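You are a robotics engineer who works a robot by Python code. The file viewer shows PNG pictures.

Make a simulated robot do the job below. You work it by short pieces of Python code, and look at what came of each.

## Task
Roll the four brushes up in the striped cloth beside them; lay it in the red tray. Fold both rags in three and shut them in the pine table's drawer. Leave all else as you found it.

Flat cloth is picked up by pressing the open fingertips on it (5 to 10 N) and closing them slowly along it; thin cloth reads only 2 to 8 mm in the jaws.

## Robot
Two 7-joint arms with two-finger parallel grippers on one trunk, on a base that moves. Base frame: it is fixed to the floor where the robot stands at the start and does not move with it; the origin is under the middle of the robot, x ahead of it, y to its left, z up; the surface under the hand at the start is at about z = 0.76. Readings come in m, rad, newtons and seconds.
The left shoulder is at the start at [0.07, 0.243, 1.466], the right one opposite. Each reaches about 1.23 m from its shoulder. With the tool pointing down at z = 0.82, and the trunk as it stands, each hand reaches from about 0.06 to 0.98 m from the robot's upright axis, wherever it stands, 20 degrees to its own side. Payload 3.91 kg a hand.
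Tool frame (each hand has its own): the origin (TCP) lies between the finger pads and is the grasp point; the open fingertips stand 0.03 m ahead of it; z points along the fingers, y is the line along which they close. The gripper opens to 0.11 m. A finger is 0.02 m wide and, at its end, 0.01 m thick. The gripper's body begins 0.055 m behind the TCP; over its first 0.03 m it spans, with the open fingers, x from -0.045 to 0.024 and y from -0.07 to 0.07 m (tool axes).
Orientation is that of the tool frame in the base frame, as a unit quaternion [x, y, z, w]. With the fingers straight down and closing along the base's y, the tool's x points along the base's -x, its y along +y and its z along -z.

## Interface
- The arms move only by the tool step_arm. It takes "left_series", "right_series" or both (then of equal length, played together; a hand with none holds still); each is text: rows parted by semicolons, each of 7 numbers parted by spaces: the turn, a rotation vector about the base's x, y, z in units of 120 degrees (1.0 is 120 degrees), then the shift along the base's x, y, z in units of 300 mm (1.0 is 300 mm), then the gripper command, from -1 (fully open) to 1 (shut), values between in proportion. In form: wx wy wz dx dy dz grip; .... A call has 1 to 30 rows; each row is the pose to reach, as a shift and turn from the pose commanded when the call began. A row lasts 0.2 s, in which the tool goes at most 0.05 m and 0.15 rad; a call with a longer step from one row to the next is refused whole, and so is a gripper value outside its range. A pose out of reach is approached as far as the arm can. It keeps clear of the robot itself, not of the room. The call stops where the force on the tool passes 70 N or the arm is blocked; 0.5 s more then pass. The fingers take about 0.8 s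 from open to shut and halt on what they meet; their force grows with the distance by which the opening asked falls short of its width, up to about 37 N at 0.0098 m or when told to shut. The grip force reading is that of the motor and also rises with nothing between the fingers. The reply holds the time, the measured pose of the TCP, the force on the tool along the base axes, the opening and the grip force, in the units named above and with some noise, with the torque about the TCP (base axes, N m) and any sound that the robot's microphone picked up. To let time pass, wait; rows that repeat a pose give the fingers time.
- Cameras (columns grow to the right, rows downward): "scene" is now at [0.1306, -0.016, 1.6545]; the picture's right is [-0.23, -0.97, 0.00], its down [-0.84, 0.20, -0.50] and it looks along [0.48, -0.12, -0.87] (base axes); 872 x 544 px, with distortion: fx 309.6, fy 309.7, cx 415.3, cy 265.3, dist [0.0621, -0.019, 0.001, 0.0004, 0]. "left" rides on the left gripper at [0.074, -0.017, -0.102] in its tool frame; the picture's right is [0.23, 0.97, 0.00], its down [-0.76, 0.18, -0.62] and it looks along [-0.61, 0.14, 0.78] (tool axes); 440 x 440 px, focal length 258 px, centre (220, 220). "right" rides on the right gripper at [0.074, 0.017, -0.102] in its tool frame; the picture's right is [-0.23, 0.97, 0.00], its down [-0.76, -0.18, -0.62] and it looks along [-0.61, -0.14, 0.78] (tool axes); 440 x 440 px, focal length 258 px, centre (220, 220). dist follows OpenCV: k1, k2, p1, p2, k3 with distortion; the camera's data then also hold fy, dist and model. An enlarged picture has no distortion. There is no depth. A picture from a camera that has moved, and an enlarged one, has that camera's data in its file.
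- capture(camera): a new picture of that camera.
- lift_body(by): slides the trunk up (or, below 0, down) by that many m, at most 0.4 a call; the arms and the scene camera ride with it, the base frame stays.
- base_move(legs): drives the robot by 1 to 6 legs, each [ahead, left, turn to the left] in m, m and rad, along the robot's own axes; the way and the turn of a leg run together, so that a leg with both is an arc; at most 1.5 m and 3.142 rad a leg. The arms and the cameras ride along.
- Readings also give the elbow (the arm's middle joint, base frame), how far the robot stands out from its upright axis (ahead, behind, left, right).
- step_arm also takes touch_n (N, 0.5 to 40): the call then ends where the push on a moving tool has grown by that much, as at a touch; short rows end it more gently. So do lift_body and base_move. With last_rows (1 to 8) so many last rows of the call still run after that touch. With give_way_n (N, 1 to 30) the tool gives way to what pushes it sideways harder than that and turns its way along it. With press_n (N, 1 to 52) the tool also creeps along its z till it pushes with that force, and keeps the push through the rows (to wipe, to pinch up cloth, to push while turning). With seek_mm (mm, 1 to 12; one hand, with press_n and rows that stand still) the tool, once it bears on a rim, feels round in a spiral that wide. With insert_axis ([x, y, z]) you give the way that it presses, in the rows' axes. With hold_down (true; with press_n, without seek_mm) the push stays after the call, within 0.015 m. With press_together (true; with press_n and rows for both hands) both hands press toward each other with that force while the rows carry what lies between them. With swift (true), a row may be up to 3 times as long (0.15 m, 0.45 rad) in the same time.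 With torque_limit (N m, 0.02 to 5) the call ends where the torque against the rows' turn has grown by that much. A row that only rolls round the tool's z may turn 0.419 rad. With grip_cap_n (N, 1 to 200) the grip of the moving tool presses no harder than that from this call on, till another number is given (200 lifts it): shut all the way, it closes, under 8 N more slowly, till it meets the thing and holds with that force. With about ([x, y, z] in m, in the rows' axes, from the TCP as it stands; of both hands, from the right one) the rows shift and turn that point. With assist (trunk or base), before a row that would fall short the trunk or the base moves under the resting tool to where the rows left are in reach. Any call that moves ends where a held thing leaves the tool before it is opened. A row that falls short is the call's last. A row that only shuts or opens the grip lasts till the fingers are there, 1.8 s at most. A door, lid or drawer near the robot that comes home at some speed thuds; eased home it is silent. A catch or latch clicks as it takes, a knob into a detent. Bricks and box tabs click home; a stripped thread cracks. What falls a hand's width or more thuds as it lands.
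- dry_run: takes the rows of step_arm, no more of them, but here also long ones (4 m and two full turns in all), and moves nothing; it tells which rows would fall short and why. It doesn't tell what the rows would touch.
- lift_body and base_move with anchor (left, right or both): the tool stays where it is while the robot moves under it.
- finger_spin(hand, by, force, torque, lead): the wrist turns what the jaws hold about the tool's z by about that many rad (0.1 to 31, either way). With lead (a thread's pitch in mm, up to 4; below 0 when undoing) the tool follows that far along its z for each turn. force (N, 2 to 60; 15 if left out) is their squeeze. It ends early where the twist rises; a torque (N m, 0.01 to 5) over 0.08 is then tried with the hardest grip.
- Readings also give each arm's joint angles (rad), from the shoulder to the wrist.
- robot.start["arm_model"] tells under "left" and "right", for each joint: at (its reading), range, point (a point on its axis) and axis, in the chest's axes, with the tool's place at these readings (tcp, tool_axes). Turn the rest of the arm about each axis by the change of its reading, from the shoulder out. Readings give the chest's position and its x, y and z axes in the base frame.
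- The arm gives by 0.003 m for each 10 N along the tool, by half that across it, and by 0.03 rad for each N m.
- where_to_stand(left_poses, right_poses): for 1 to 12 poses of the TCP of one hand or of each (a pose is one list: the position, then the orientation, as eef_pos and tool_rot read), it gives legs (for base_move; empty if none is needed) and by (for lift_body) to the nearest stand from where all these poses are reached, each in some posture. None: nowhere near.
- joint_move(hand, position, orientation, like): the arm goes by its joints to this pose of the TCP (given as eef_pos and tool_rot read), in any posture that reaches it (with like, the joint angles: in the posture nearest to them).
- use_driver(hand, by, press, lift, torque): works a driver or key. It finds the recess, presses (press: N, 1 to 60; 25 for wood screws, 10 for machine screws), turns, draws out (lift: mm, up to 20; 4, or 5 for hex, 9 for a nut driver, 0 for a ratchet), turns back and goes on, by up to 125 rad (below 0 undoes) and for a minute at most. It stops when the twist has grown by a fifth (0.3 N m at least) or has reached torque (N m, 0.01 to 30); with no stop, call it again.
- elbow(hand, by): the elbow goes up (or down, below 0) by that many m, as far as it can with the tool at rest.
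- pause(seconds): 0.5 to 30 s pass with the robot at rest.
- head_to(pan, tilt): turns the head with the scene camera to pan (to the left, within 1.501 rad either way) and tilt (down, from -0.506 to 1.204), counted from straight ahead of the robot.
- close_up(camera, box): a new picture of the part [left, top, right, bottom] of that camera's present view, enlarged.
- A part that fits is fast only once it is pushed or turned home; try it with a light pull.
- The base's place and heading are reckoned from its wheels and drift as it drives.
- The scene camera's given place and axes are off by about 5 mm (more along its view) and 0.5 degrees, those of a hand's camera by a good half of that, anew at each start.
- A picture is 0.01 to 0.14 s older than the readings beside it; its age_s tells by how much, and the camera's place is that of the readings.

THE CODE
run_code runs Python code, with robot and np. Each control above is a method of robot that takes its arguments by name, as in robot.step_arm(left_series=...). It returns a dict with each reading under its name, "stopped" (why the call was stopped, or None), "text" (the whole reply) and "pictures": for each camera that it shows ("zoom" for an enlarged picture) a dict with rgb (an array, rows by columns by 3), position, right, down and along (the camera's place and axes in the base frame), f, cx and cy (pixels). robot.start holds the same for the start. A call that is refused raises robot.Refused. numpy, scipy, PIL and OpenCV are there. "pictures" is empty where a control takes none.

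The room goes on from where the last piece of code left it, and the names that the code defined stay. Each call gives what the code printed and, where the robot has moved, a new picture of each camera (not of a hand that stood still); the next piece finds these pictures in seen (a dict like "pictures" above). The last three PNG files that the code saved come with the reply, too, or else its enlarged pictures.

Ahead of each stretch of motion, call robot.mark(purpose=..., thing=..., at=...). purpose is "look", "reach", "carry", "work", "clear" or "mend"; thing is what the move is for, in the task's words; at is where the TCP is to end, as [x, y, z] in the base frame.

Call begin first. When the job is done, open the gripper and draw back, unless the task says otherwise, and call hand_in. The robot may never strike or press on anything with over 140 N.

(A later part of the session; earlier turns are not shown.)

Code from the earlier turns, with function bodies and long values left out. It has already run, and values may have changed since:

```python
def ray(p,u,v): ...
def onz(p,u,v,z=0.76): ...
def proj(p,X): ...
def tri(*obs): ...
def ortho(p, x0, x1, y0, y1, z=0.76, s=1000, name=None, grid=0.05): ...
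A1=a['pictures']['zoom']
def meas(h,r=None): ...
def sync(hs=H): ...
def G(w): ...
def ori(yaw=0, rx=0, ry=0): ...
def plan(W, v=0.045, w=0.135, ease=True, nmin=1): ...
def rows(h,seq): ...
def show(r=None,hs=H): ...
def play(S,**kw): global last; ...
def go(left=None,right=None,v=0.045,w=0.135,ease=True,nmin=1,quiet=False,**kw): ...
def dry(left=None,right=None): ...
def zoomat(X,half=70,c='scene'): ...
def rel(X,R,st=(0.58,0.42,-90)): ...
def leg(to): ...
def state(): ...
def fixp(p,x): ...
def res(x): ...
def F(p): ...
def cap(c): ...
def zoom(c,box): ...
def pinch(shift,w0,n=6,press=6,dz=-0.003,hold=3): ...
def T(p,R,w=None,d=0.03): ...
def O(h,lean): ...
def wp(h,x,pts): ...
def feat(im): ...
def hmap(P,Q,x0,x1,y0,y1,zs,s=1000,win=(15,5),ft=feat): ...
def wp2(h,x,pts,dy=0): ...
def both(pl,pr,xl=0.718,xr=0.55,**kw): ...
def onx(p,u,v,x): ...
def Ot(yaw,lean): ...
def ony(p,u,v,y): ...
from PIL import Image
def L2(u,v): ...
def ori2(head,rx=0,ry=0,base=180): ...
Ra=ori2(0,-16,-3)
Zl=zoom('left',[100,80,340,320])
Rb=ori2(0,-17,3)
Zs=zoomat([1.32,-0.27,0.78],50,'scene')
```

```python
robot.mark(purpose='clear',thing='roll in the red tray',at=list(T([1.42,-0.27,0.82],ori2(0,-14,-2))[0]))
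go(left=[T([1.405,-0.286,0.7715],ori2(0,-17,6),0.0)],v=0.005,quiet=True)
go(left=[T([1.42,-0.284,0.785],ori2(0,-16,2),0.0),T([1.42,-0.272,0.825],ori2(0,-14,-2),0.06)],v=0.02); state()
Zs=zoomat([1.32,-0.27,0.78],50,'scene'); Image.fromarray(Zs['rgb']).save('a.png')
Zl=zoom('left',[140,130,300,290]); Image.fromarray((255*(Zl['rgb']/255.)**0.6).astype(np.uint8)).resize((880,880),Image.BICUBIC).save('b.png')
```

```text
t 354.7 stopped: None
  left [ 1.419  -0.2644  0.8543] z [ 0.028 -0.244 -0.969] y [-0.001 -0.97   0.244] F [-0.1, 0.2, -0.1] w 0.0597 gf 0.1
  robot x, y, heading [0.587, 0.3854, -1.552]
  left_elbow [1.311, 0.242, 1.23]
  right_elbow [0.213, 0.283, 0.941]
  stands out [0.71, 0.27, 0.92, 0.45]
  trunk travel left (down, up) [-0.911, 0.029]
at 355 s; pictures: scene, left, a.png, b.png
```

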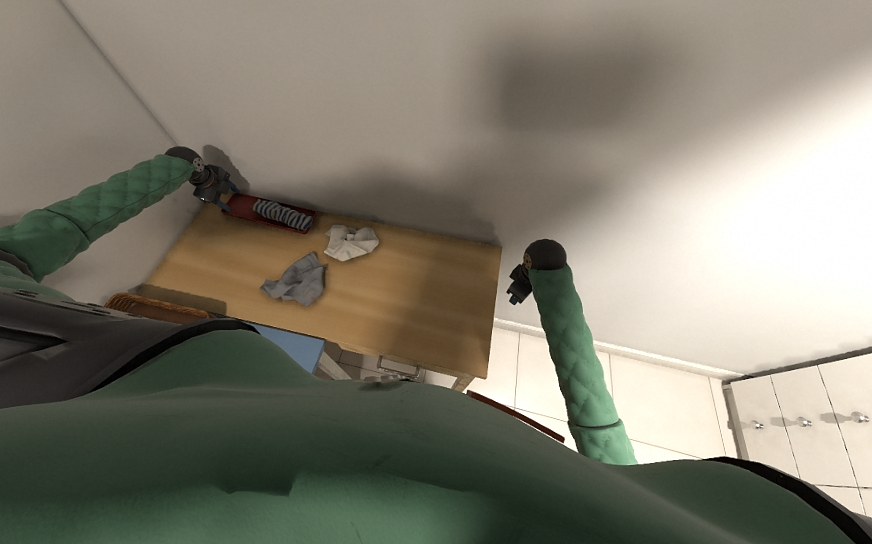

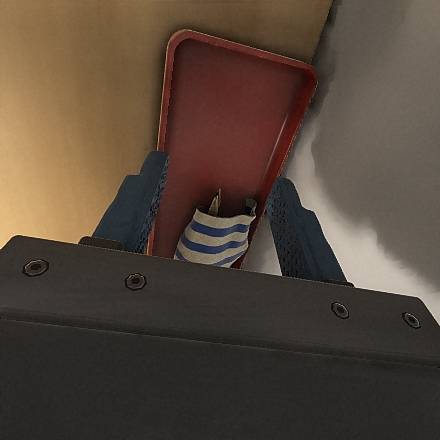

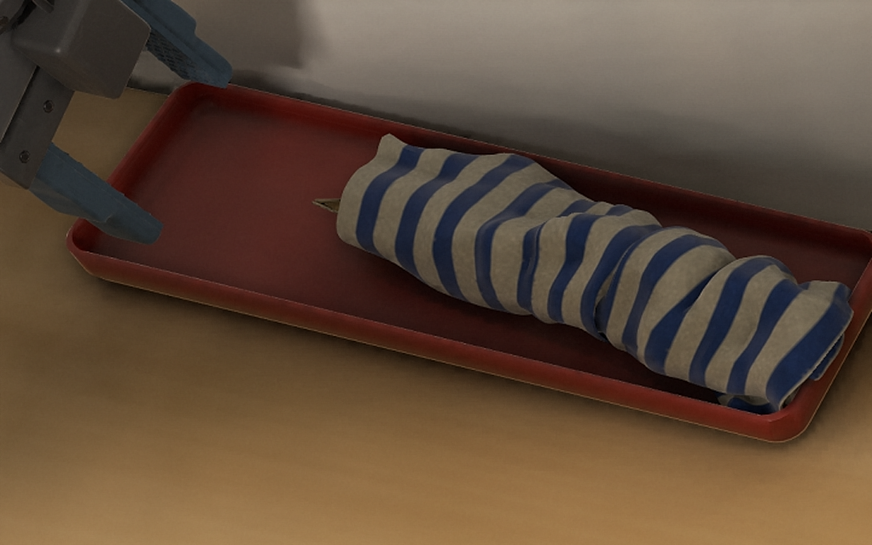

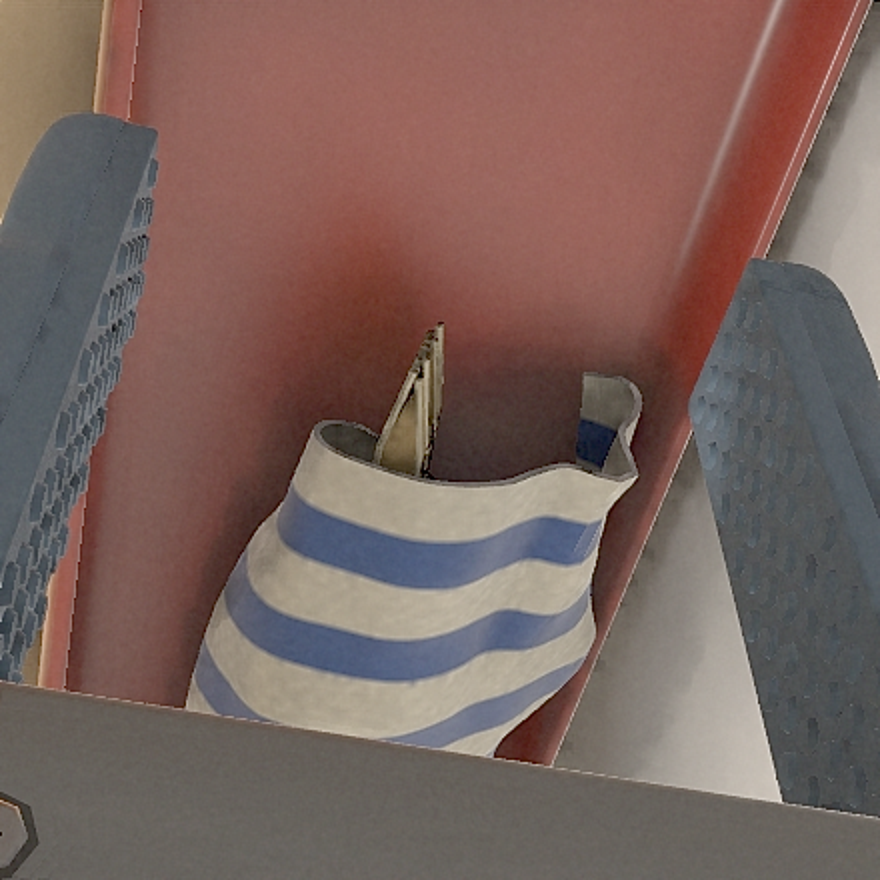

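```python
Zs2=zoomat([1.21,-0.29,0.78],24,'scene'); Image.fromarray((255*(Zs2['rgb']/255.)**0.7).astype(np.uint8)).save('a.png')
ortho(Zs,1.10,1.55,-0.40,-0.15,z=0.785,s=2000,name='b.png')
print('tip',onz(Zl,418/2,372/2,0.783),'mouth top',onz(Zl,400/2,472/2,0.787),'front lobe',onz(Zl,315/2,430/2,0.778),'back',onz(Zl,637/2,475/2,0.787),'corner',onz(Zl,585/2,373/2,0.765))
```

```text
tip [ 1.3804 -0.2881  0.783 ] mouth top [ 1.3648 -0.2878  0.787 ] front lobe [ 1.3656 -0.2761  0.778 ] back [ 1.3657 -0.3276  0.787 ] corner [ 1.3703 -0.3247  0.765 ]
at 355 s; pictures: a.png, b.png
```

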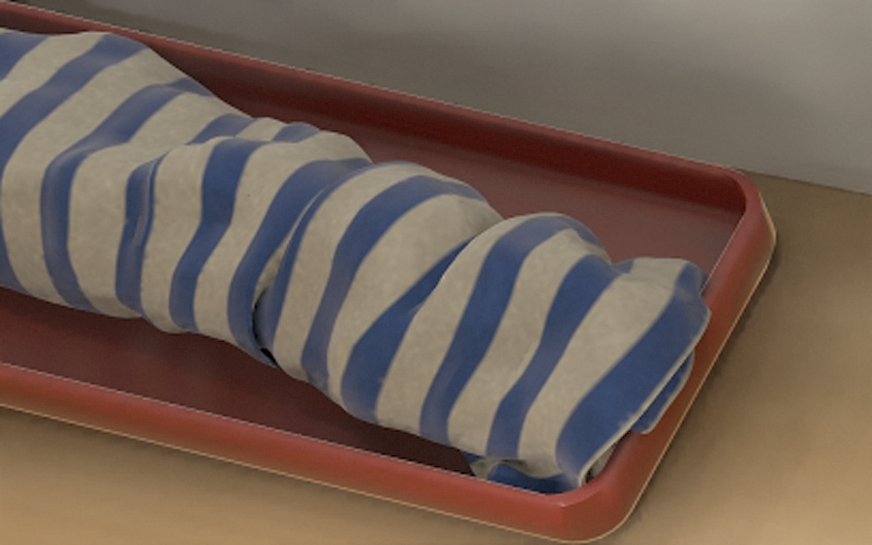

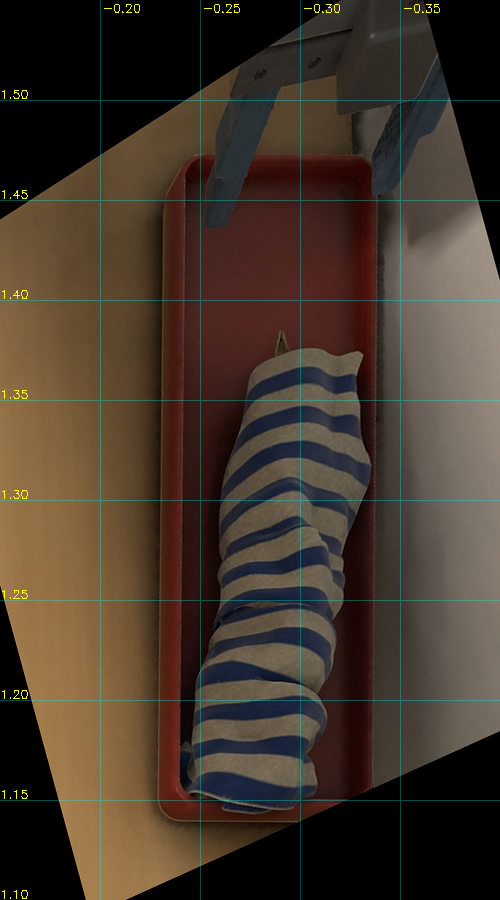

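```python
Rc=ori2(0,-16,-2)
robot.mark(purpose='mend',thing='roll: draw it straight and off the end rim',at=list(T([1.394,-0.286,0.775],Rc)[0]))
go(left=[T([1.36,-0.283,0.808],Rc,0.04),T([1.357,-0.2855,0.7735],Rc,0.038)],v=0.02,touch_n=5)
go(left=[(None,None,0.0)],nmin=1,grip_cap_n=12)
go(left=[T([1.395,-0.286,0.775],Rc,0.0)],v=0.008,touch_n=6); state()
Zs=zoomat([1.32,-0.27,0.78],50,'scene'); Image.fromarray(Zs['rgb']).save('a.png')
```

```text
t 359.2 stopped: None
  left [ 1.3559 -0.2775  0.8027] z [ 0.03  -0.277 -0.96 ] y [-0.004 -0.961  0.277] F [-0.3, 0.0, -0.3] w 0.0398 gf 0.1
t 361.8 stopped: None
  left [ 1.3556 -0.2771  0.803 ] z [ 0.03  -0.279 -0.96 ] y [-0.002 -0.96   0.279] F [0.9, -0.6, 0.2] w 0.0118 gf 12.8
t 363.9 stopped: None
  left [ 1.3937 -0.2776  0.8042] z [ 0.03  -0.277 -0.96 ] y [-0.004 -0.961  0.277] F [-0.2, -0.1, -0.2] w 0.0118 gf 12.7
  robot x, y, heading [0.587, 0.3854, -1.552]
  left_elbow [1.289, 0.229, 1.194]
  right_elbow [0.213, 0.283, 0.941]
  stands out [0.71, 0.27, 0.9, 0.45]
  trunk travel left (down, up) [-0.911, 0.029]
at 364 s; pictures: scene, left, a.png
```

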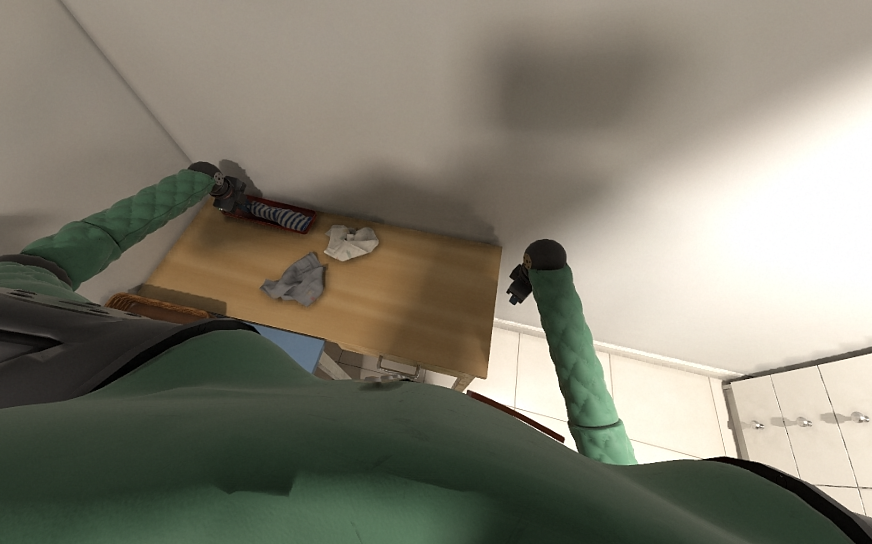

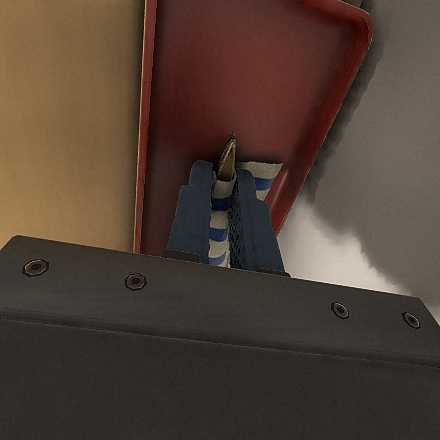

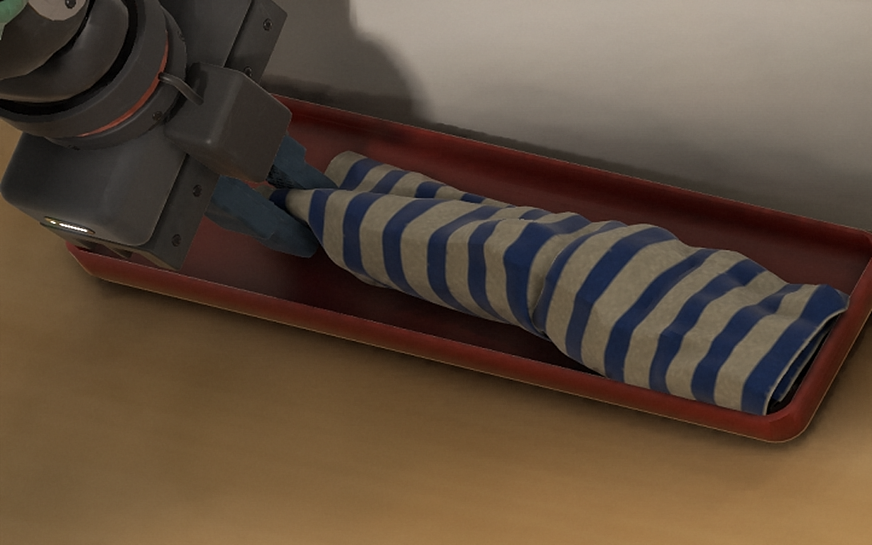

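```python
go(left=[T([1.411,-0.287,0.773],Rc,0.0)],v=0.008,touch_n=6,quiet=True)
robot.mark(purpose='clear',thing='roll in the red tray',at=list(T([1.44,-0.28,0.80],Rc)[0]))
go(left=[T([1.4112,-0.287,0.776],Rc,0.03)],nmin=3,grip_cap_n=200,quiet=True)
go(left=[T([1.425,-0.285,0.79],Rc,0.032),T([1.445,-0.281,0.805],ori2(0,-16,-5),0.04)],v=0.02); state()
Zs=zoomat([1.32,-0.27,0.78],50,'scene'); Image.fromarray(Zs['rgb']).save('a.png')
Zl=zoom('left',[140,130,300,290]); Image.fromarray((255*(Zl['rgb']/255.)**0.6).astype(np.uint8)).resize((880,880),Image.BICUBIC).save('b.png')
```

```text
t 367.4 stopped: None
  left [ 1.4416 -0.2731  0.8347] z [ 0.084 -0.279 -0.957] y [-0.006 -0.96   0.279] F [0.3, -0.1, 0.0] w 0.04 gf 0.1
  robot x, y, heading [0.587, 0.3854, -1.552]
  left_elbow [1.301, 0.232, 1.215]
  right_elbow [0.213, 0.283, 0.941]
  stands out [0.71, 0.27, 0.94, 0.45]
  trunk travel left (down, up) [-0.911, 0.029]
at 367 s; pictures: scene, left, a.png, b.png
```

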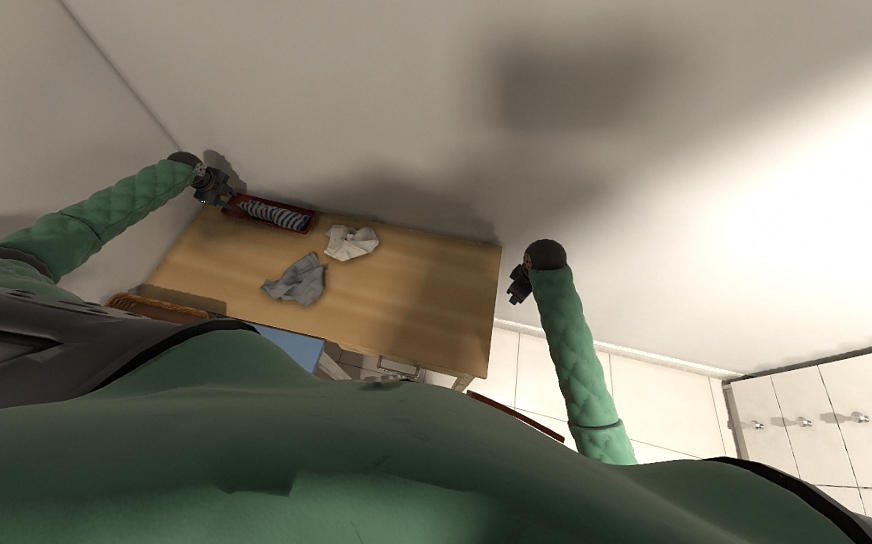

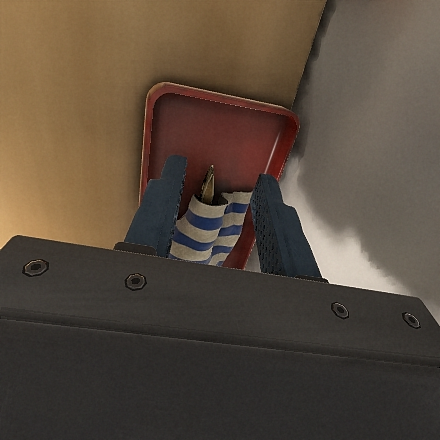

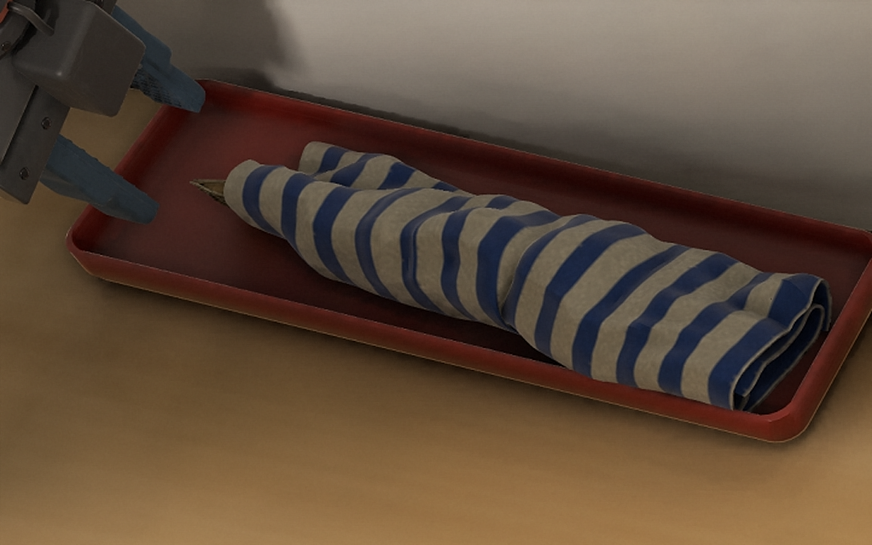

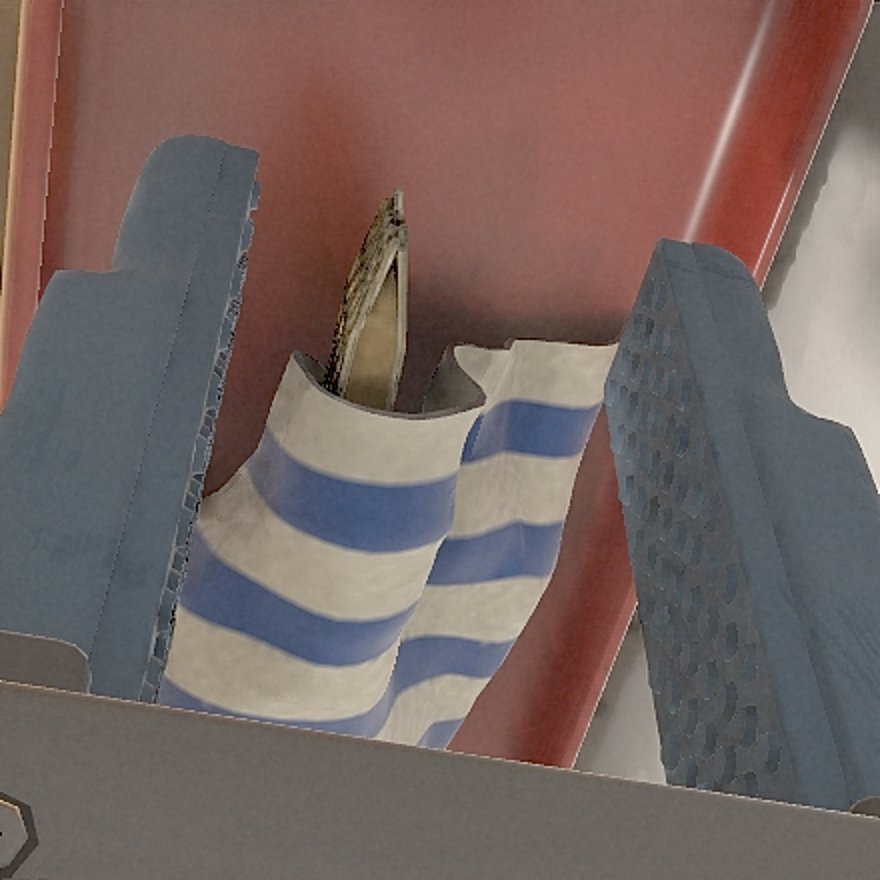

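```python
G1=zoomat([1.09,-0.09,0.77],42,'scene'); Image.fromarray((255*(G1['rgb']/255.)**0.8).astype(np.uint8)).save('a.png')
W1=zoomat([0.995,-0.25,0.77],36,'scene'); Image.fromarray((255*(W1['rgb']/255.)**0.9).astype(np.uint8)).save('b.png')
GW=zoomat([1.04,-0.17,0.77],80,'scene')
o1=ortho(GW,0.87,1.25,-0.37,0.04,z=0.77,s=1400); o2=ortho(A1,0.87,1.25,-0.37,0.04,z=0.77,s=1400)
Image.fromarray(np.hstack([o1,o2])).save('c.png')
```

```text
at 367 s; pictures: a.png, b.png, c.png
```

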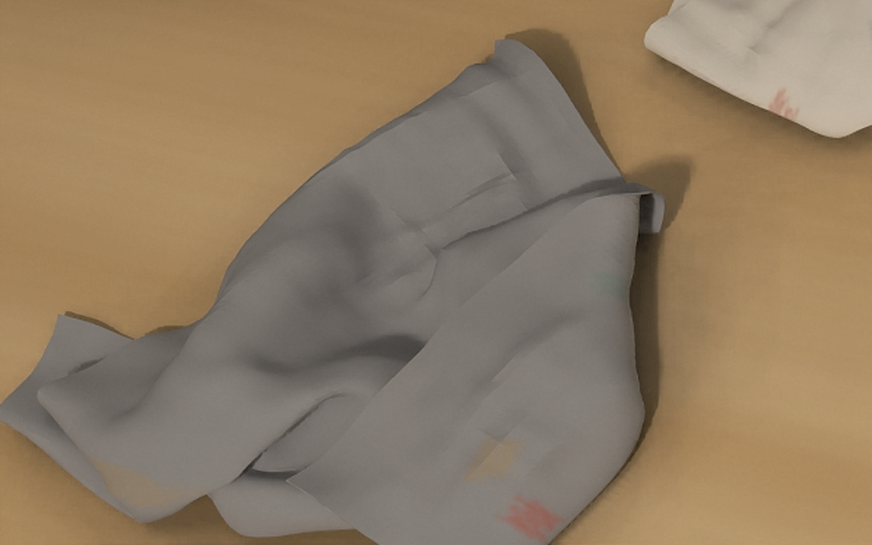

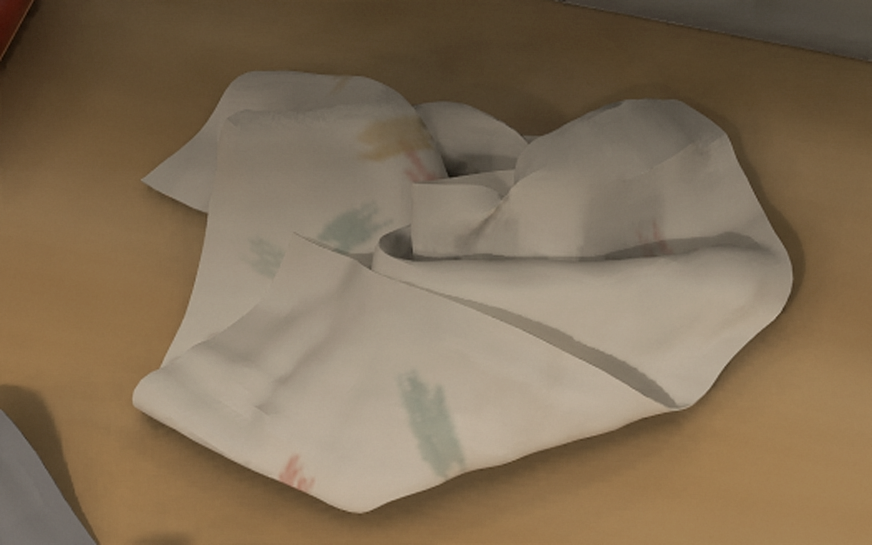

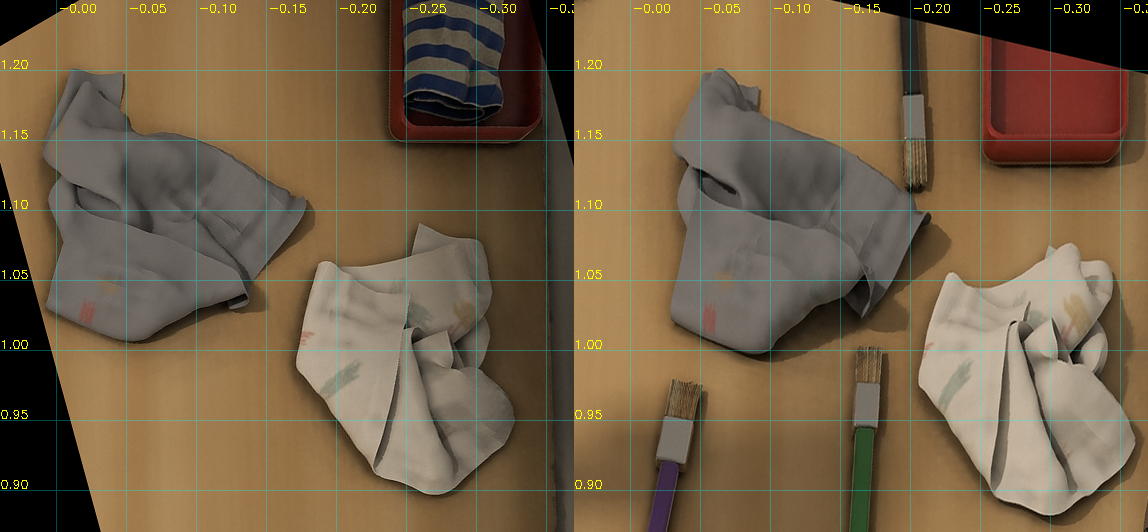

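```python
Rq=ori2(-25,-22,0)
robot.mark(purpose='reach',thing='grey rag: its top corner',at=[1.14,0.015,0.90])
W=[([1.38,-0.22,0.89],ori2(-5,-16,-4),0.045),([1.14,0.015,0.90],Rq,0.05)]
dry(left=W)
go(left=W); state()
GL1=seen['left']
Zl=zoom('left',[60,40,380,360]); Image.fromarray((255*(Zl['rgb']/255.)**0.7).astype(np.uint8)).resize((880,880),Image.BICUBIC).save('a.png')
G1=zoomat([1.10,-0.07,0.77],50,'scene'); Image.fromarray((255*(G1['rgb']/255.)**0.8).astype(np.uint8)).save('b.png')
```

```text
11 rows: every row is in reach
t 370.0 stopped: None
  left [1.1402 0.0145 0.9009] z [-0.164 -0.341 -0.926] y [-0.397 -0.836  0.379] F [0.2, 0.0, -0.3] w 0.049 gf 0.1
  robot x, y, heading [0.587, 0.3854, -1.552]
  left_elbow [1.37, 0.295, 1.487]
  right_elbow [0.214, 0.282, 0.94]
  stands out [0.6, 0.27, 0.87, 0.45]
  trunk travel left (down, up) [-0.911, 0.029]
at 370 s; pictures: scene, left, a.png, b.png
```

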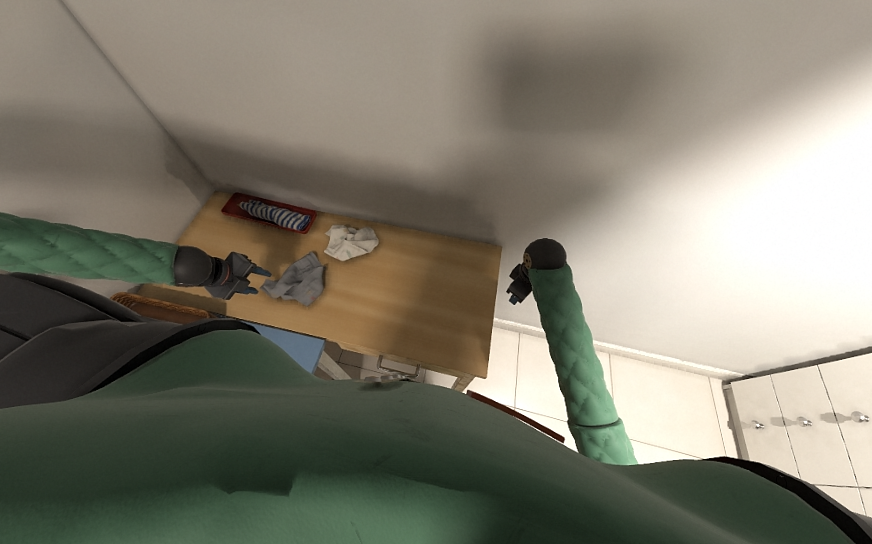

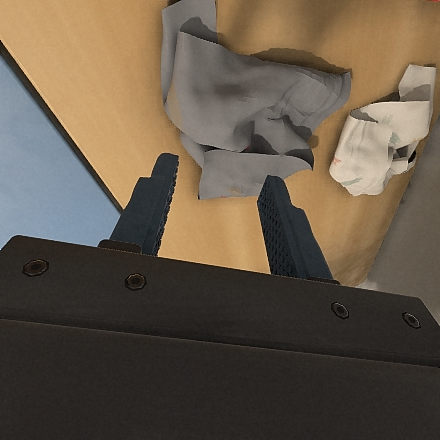

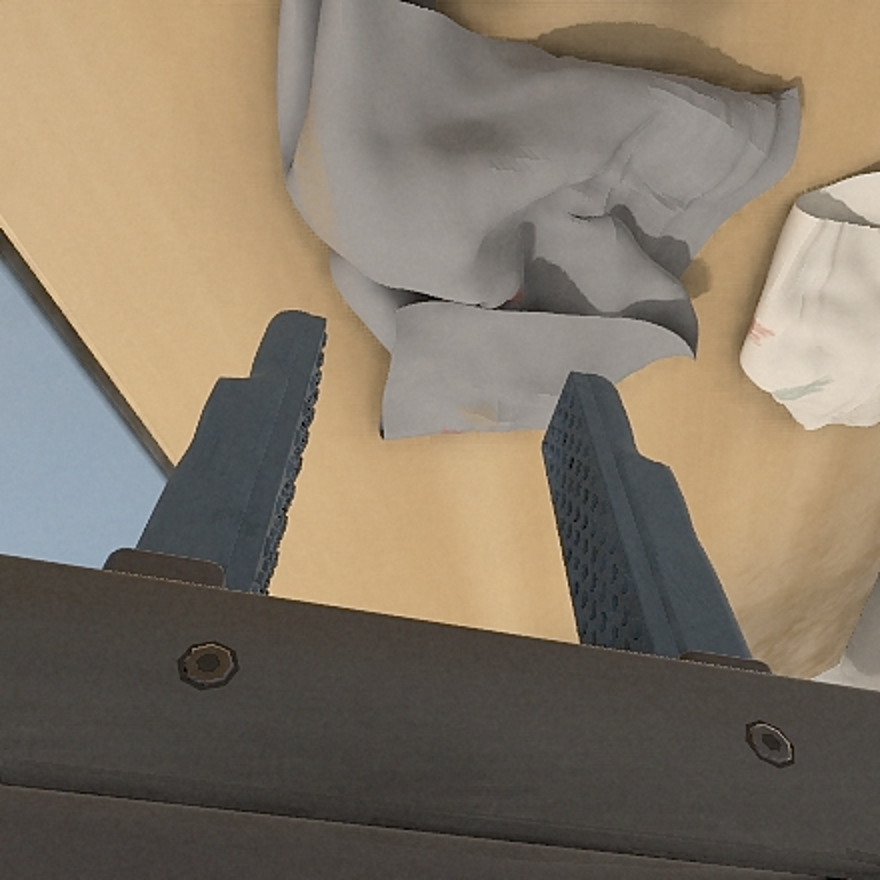

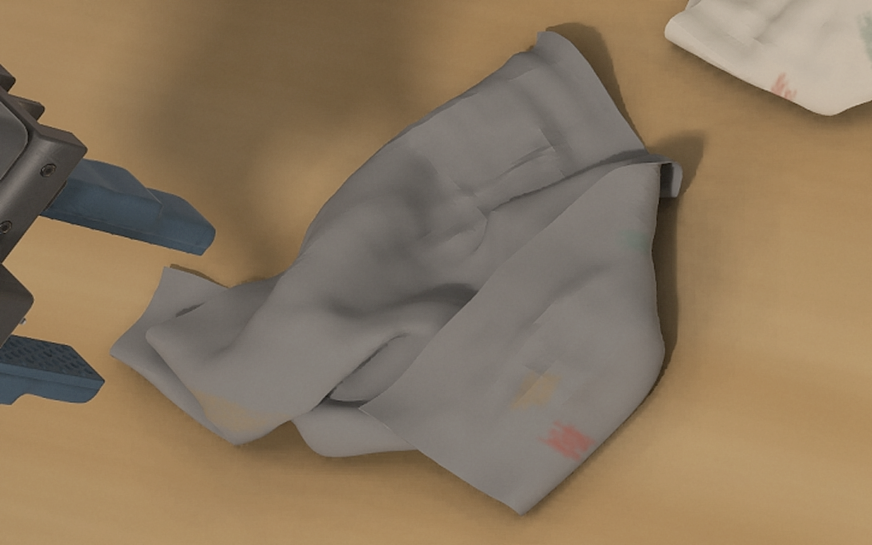

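```python
def Z2_(u,v): return (Zl,u/2,v/2)
print('c1',tri((G1,360,406),Z2_(397,308)))
print('fold end',tri((G1,522,514),Z2_(385,438)))
print('edge end',tri((G1,660,162),Z2_(696,357)))
print('c3',tri((G1,540,33),Z2_(798,90)))
print('lobe',tri((G1,240,444),Z2_(287,180)))
print('under lobe',tri((G1,297,425),Z2_(332,258)))
Zc=zoom('left',[160,110,280,230]); Image.fromarray((255*(Zc['rgb']/255.)**0.8).astype(np.uint8)).resize((880,880),Image.BICUBIC).save('a.png')
G2=zoomat([1.10,-0.02,0.78],20,'scene'); Image.fromarray((255*(G2['rgb']/255.)**0.8).astype(np.uint8)).save('b.png')
Zw=zoom('left',[310,50,440,210][:2]+[440,180]); Zw=zoom('left',[290,50,440,200]); Image.fromarray(Zw['rgb']).resize((880,880),Image.BICUBIC).save('c.png')
```

```text
c1 (array([ 1.0981, -0.0102,  0.781 ]), [0.0009984364666386556, 0.0009984364666386436])
fold end (array([1.0327, 0.0068, 0.7658]), [0.00010441182126720524, 0.00010441182126719974])
edge end (array([ 1.031 , -0.1255,  0.7915]), [0.00028673559644981183, 0.0002867355964497842])
c3 (array([ 1.1122, -0.1794,  0.7645]), [0.00022963652886205674, 0.0002296365288620988])
lobe (array([1.1425, 0.009 , 0.7631]), [0.0012115250426637098, 0.0012115250426636634])
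under lobe (array([1.1195, 0.0027, 0.7753]), [0.00319876961777671, 0.003198769617776681])
at 370 s; pictures: a.png, b.png, c.png
```

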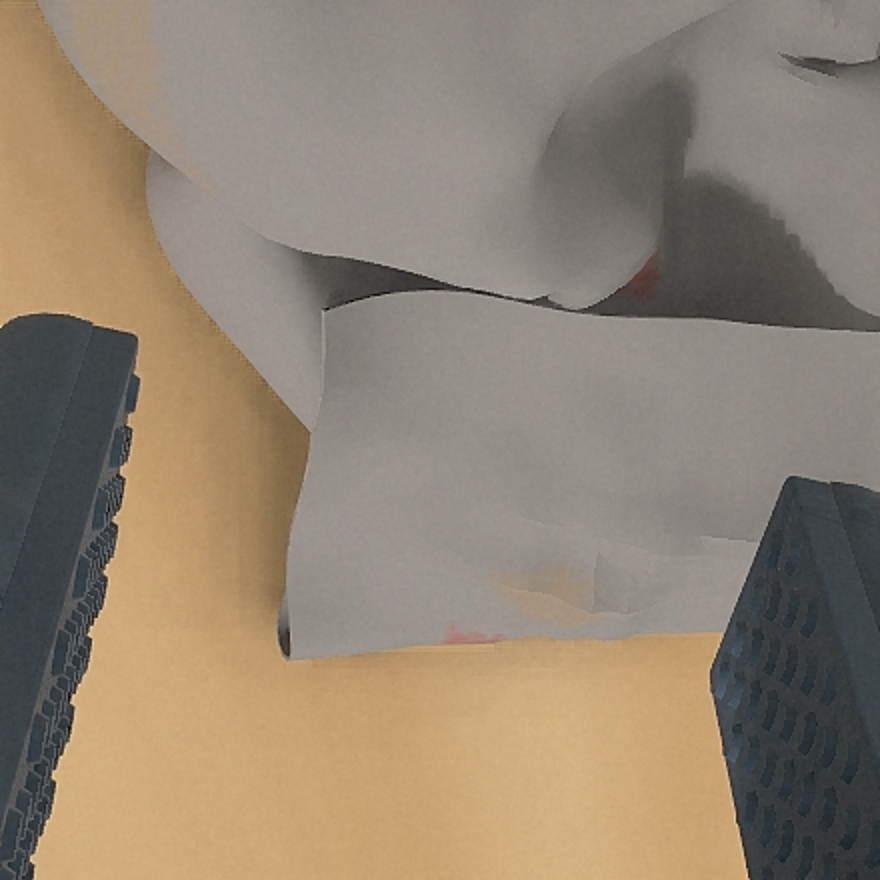

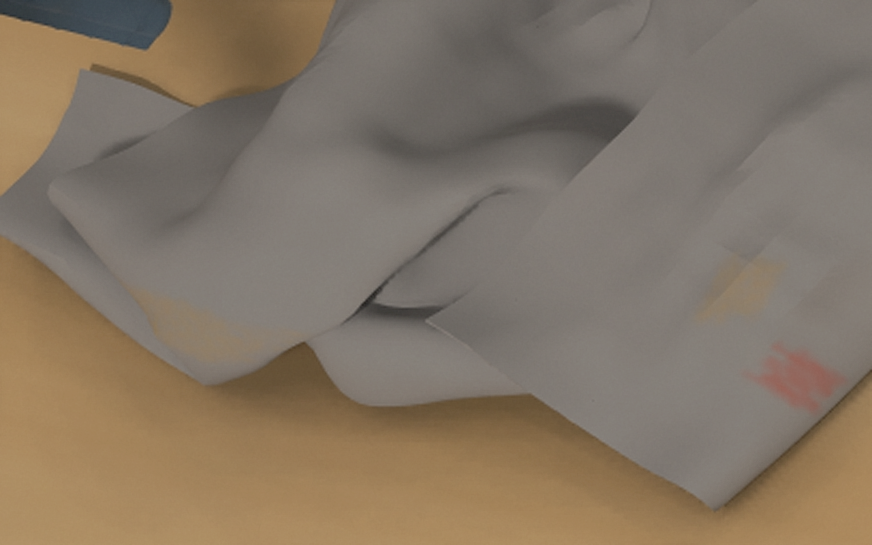

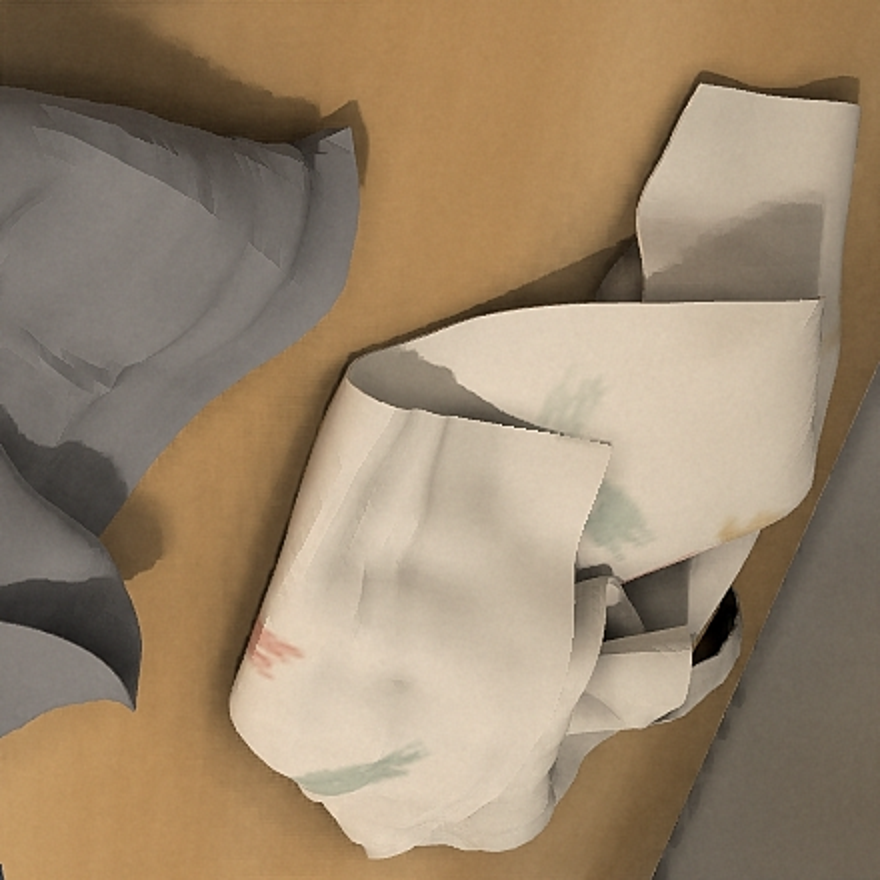

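```python
def match(P,ptsP,Q,polyQ,zr=(0.755,0.83)):
    # for each point in P: where its ray meets the polyline seen in Q
    polyQ=np.array(polyQ,float); dense=np.vstack([np.linspace(polyQ[i],polyQ[i+1],60) for i in range(len(polyQ)-1)])
    out=[]
    for u,v in ptsP:
        zs=np.arange(zr[0],zr[1],0.0003); X=np.array([onz(P,u,v,z) for z in zs]); uv=proj(Q,X)
        d=np.linalg.norm(uv[:,None]-dense[None],axis=2).min(1); i=d.argmin(); out.append((X[i],d[i]))
        print((u,v),X[i].round(4),round(d[i],1))
    return out
_=match(Zc,np.array([(325,310),(370,297),(430,290),(480,293),(540,303),(590,314),(700,319),(800,326),(880,330)])/2,G2,[(428,321),(450,307),(470,291),(500,258),(540,217),(590,165),(630,124),(670,76),(740,0)])
print('E12')
_=match(Zc,np.array([(323,370),(312,430),(300,500),(288,580),(290,655)])/2,G2,[(428,321),(470,350),(530,394),(600,435),(660,472),(715,508)])
print('ridge outline')
_=match(Zc,np.array([(250,228),(300,252),(380,266),(470,288)])/2,G2,[(208,384),(260,362),(305,342),(345,322),(400,270),(470,208),(500,190)])
print('under lobe outline')
_=match(Zc,np.array([(147,190),(165,250),(230,340),(305,425)])/2,G2,[(305,342),(335,385),(360,404),(440,400),(530,394)])
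```

```text
(np.float64(162.5), np.float64(155.0)) [ 1.0978 -0.0092  0.7805] 6.7
(np.float64(185.0), np.float64(148.5)) [ 1.096  -0.0157  0.7787] 0.6
(np.float64(215.0), np.float64(145.0)) [ 1.0931 -0.024   0.7778] 0.3
(np.float64(240.0), np.float64(146.5)) [ 1.0905 -0.0303  0.7787] 0.4
(np.float64(270.0), np.float64(151.5)) [ 1.0866 -0.0378  0.7802] 0.7
(np.float64(295.0), np.float64(157.0)) [ 1.0835 -0.0438  0.7823] 0.8
(np.float64(350.0), np.float64(159.5)) [ 1.0771 -0.059   0.7838] 0.4
(np.float64(400.0), np.float64(163.0)) [ 1.0716 -0.0727  0.7865] 0.5
(np.float64(440.0), np.float64(165.0)) [ 1.067  -0.0843  0.7883] 0.9
E12
(np.float64(161.5), np.float64(185.0)) [ 1.0873 -0.0075  0.7772] 0.1
(np.float64(156.0), np.float64(215.0)) [ 1.0773 -0.0043  0.7748] 0.3
(np.float64(150.0), np.float64(250.0)) [ 1.0601 -0.0012  0.7658] 0.1
(np.float64(144.0), np.float64(290.0)) [1.0403 0.0031 0.7577] 0.3
(np.float64(145.0), np.float64(327.5)) [1.0329 0.0074 0.7658] 4.0
ridge outline
(np.float64(125.0), np.float64(114.0)) [ 1.1142 -0.0022  0.7841] 0.1
(np.float64(150.0), np.float64(126.0)) [ 1.1098 -0.007   0.7856] 0.5
(np.float64(190.0), np.float64(133.0)) [ 1.1051 -0.0159  0.7874] 0.2
(np.float64(235.0), np.float64(144.0)) [ 1.0989 -0.026   0.7895] 0.8
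under lobe outline
(np.float64(73.5), np.float64(95.0)) [1.1123 0.0056 0.7631] 8.0
(np.float64(82.5), np.float64(125.0)) [1.1081 0.0067 0.7709] 2.0
(np.float64(115.0), np.float64(170.0)) [1.109  0.0059 0.7967] 0.2
(np.float64(152.5), np.float64(212.5)) [ 1.0763 -0.004   0.7718] 0.8
at 370 s; pictures: none, as the robot has not moved
```

```python
def LT(q,R,w):
    # waypoint from the place of the lower finger's pad tip
    c=R.apply([0,1,0]); c=c if c[2]>0 else -c
    return T(np.array(q,float)+c*w/2,R,w)
Rs=ori2(-14,-45,0); n_=np.array([0.24,0.97,0])
Q0=np.array([1.072,-0.003,0.7695])+0.010*n_
robot.mark(purpose='reach',thing='grey rag: its top corner',at=list(LT(Q0,Rs,0.038)[0]))
W=[LT(Q0+[0.004,0.012,0.03],Rs,0.038),LT(Q0,Rs,0.038)]
dry(left=W)
go(left=W[:1],quiet=True,ease=False); go(left=W[1:],v=0.01,touch_n=4); state()
Zl=zoom('left',[110,70,290,250]); Image.fromarray((255*(Zl['rgb']/255.)**0.8).astype(np.uint8)).resize((880,880),Image.BICUBIC).save('a.png')
G2=zoomat([1.08,-0.01,0.78],24,'scene'); Image.fromarray((255*(G2['rgb']/255.)**0.8).astype(np.uint8)).save('b.png')
```

```text
7 rows: every row is in reach
t 373.9 stopped: None
  left [1.0769 0.0142 0.8048] z [-0.175 -0.687 -0.705] y [-0.172 -0.684  0.709] F [-0.1, 0.3, 0.0] w 0.038 gf 0.0
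  robot x, y, heading [0.587, 0.3854, -1.552]
  left_elbow [1.356, 0.329, 1.337]
  right_elbow [0.214, 0.281, 0.94]
  stands out [0.6, 0.27, 0.86, 0.45]
  trunk travel left (down, up) [-0.911, 0.029]
at 374 s; pictures: scene, left, a.png, b.png
```

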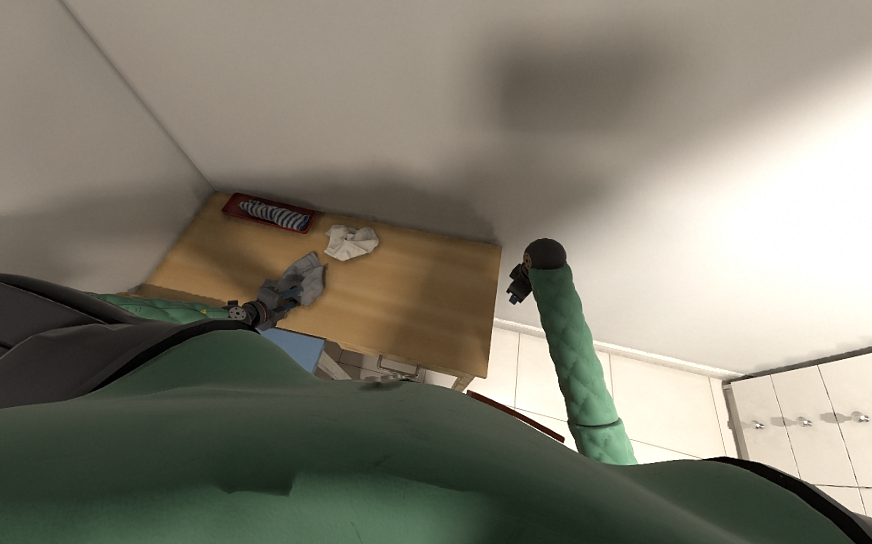

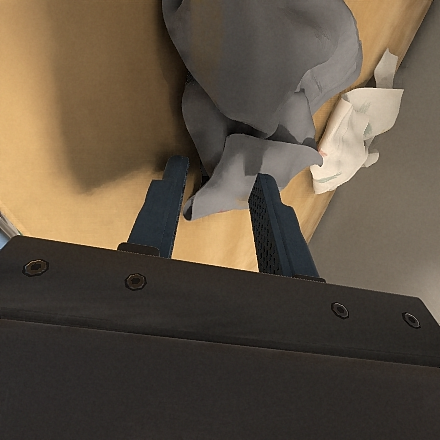

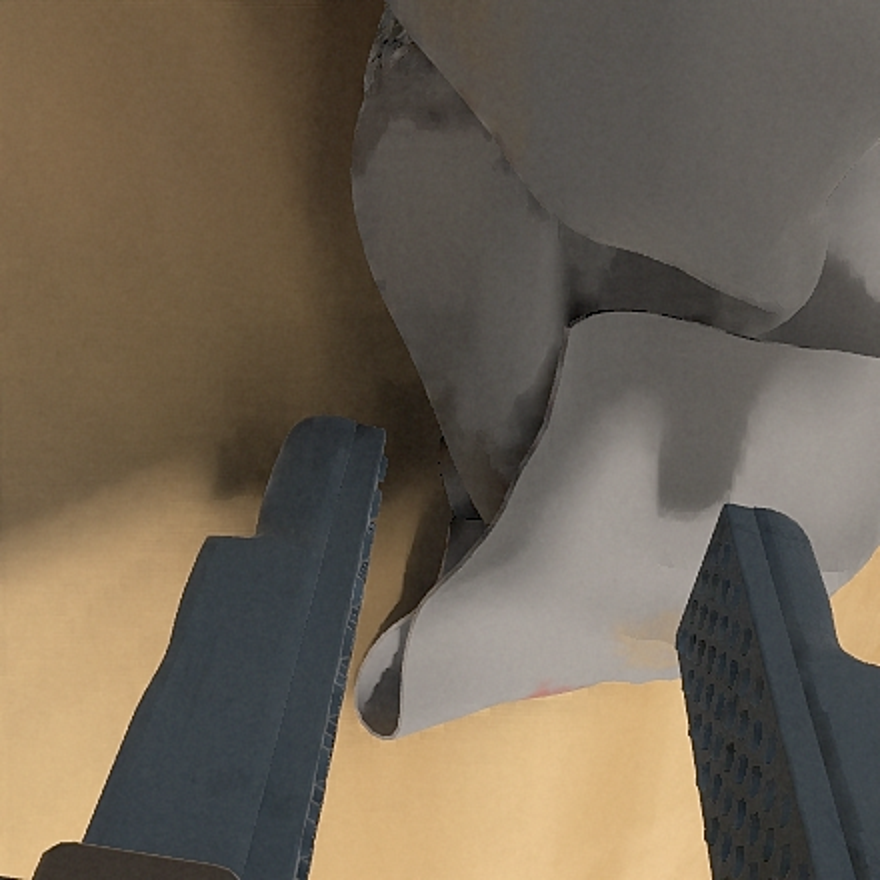

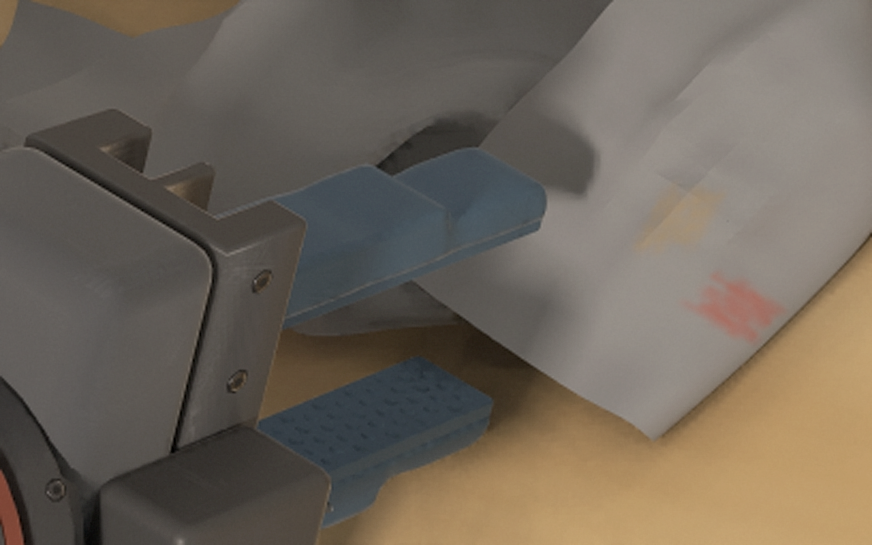

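```python
print('c1',tri((Zc,325/2,310/2),(Zl,568/2,327/2)))
_=match(Zl,np.array([(560,370),(547,420),(520,475),(495,520),(465,562),(430,595),(408,640)])/2,Zc,np.array([(325,310),(323,370),(312,430),(310,460),(300,500),(288,580),(290,655)])/2)
print('with scene')
_=match(Zl,np.array([(547,420),(520,475),(495,520),(465,562),(430,595),(408,640)])/2,G2,[(412,282),(462,320),(560,380),(620,412),(655,438)])
print('lobe', onz(Zl,440/2,430/2,0.766),onz(Zl,485/2,520/2,0.766),onz(Zl,400/2,330/2,0.766), 'bottom edge',onz(Zl,447/2,560/2,0.762))
p,R=meas('left'); print('lower pad tip',p+R.apply([0,-0.019,0.03]), 'px',proj(Zl,[p+R.apply([0.01,-0.019,0.03]),p+R.apply([0.01,0.019,0.03])])*2)
```

```text
c1 (array([ 1.0988, -0.0088,  0.7825]), [0.00022451154708788784, 0.00022451154708801526])
(np.float64(280.0), np.float64(185.0)) [ 1.0946 -0.0071  0.7835] 0.4
(np.float64(273.5), np.float64(210.0)) [ 1.0893 -0.0053  0.7838] 0.4
(np.float64(260.0), np.float64(237.5)) [ 1.0825 -0.0028  0.7826] 0.1
(np.float64(247.5), np.float64(260.0)) [ 1.0756 -0.0012  0.7805] 0.2
(np.float64(232.5), np.float64(281.0)) [1.0686 0.001  0.7778] 0.4
(np.float64(215.0), np.float64(297.5)) [1.0598 0.0017 0.7721] 0.4
(np.float64(204.0), np.float64(320.0)) [1.0519 0.0041 0.7703] 0.4
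with scene
(np.float64(273.5), np.float64(210.0)) [ 1.0869 -0.0078  0.7814] 7.7
(np.float64(260.0), np.float64(237.5)) [ 1.0805 -0.0046  0.7808] 0.3
(np.float64(247.5), np.float64(260.0)) [ 1.0743 -0.0023  0.7793] 0.6
(np.float64(232.5), np.float64(281.0)) [ 1.0662 -0.0009  0.7757] 1.0
(np.float64(215.0), np.float64(297.5)) [1.058  0.0005 0.7706] 0.8
(np.float64(204.0), np.float64(320.0)) [1.0489 0.0022 0.7679] 0.4
lobe [ 1.0782 -0.0053  0.766 ] [ 1.0603 -0.0132  0.766 ] [1.0938 0.0003 0.766 ] bottom edge [ 1.0524 -0.0099  0.762 ]
lower pad tip [1.0749 0.0066 0.7702] px [[400.0922 431.0671]
 [723.0291 500.3629]]
at 374 s; pictures: none, as the robot has not moved
```

```python
Q=np.array([1.079,-0.008,0.7735])
go(left=[LT(Q,Rs,0.036)],v=0.007,touch_n=4,quiet=True)
go(left=[T(Q+[-0.003,-0.012,0.011],Rs,0.0)],nmin=4); state()
Zl=zoom('left',[110,70,290,250]); Image.fromarray((255*(Zl['rgb']/255.)**0.8).astype(np.uint8)).resize((880,880),Image.BICUBIC).save('a.png')
```

```text
t 377.0 stopped: None
  left [1.0817 0.0004 0.8066] z [-0.171 -0.685 -0.708] y [-0.174 -0.687  0.706] F [-0.1, 0.3, -0.3] w 0.002 gf 36.8
  robot x, y, heading [0.587, 0.3854, -1.552]
  left_elbow [1.356, 0.327, 1.337]
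  right_elbow [0.214, 0.281, 0.94]
  stands out [0.6, 0.27, 0.86, 0.45]
  trunk travel left (down, up) [-0.911, 0.029]
at 377 s; pictures: scene, left, a.png
```

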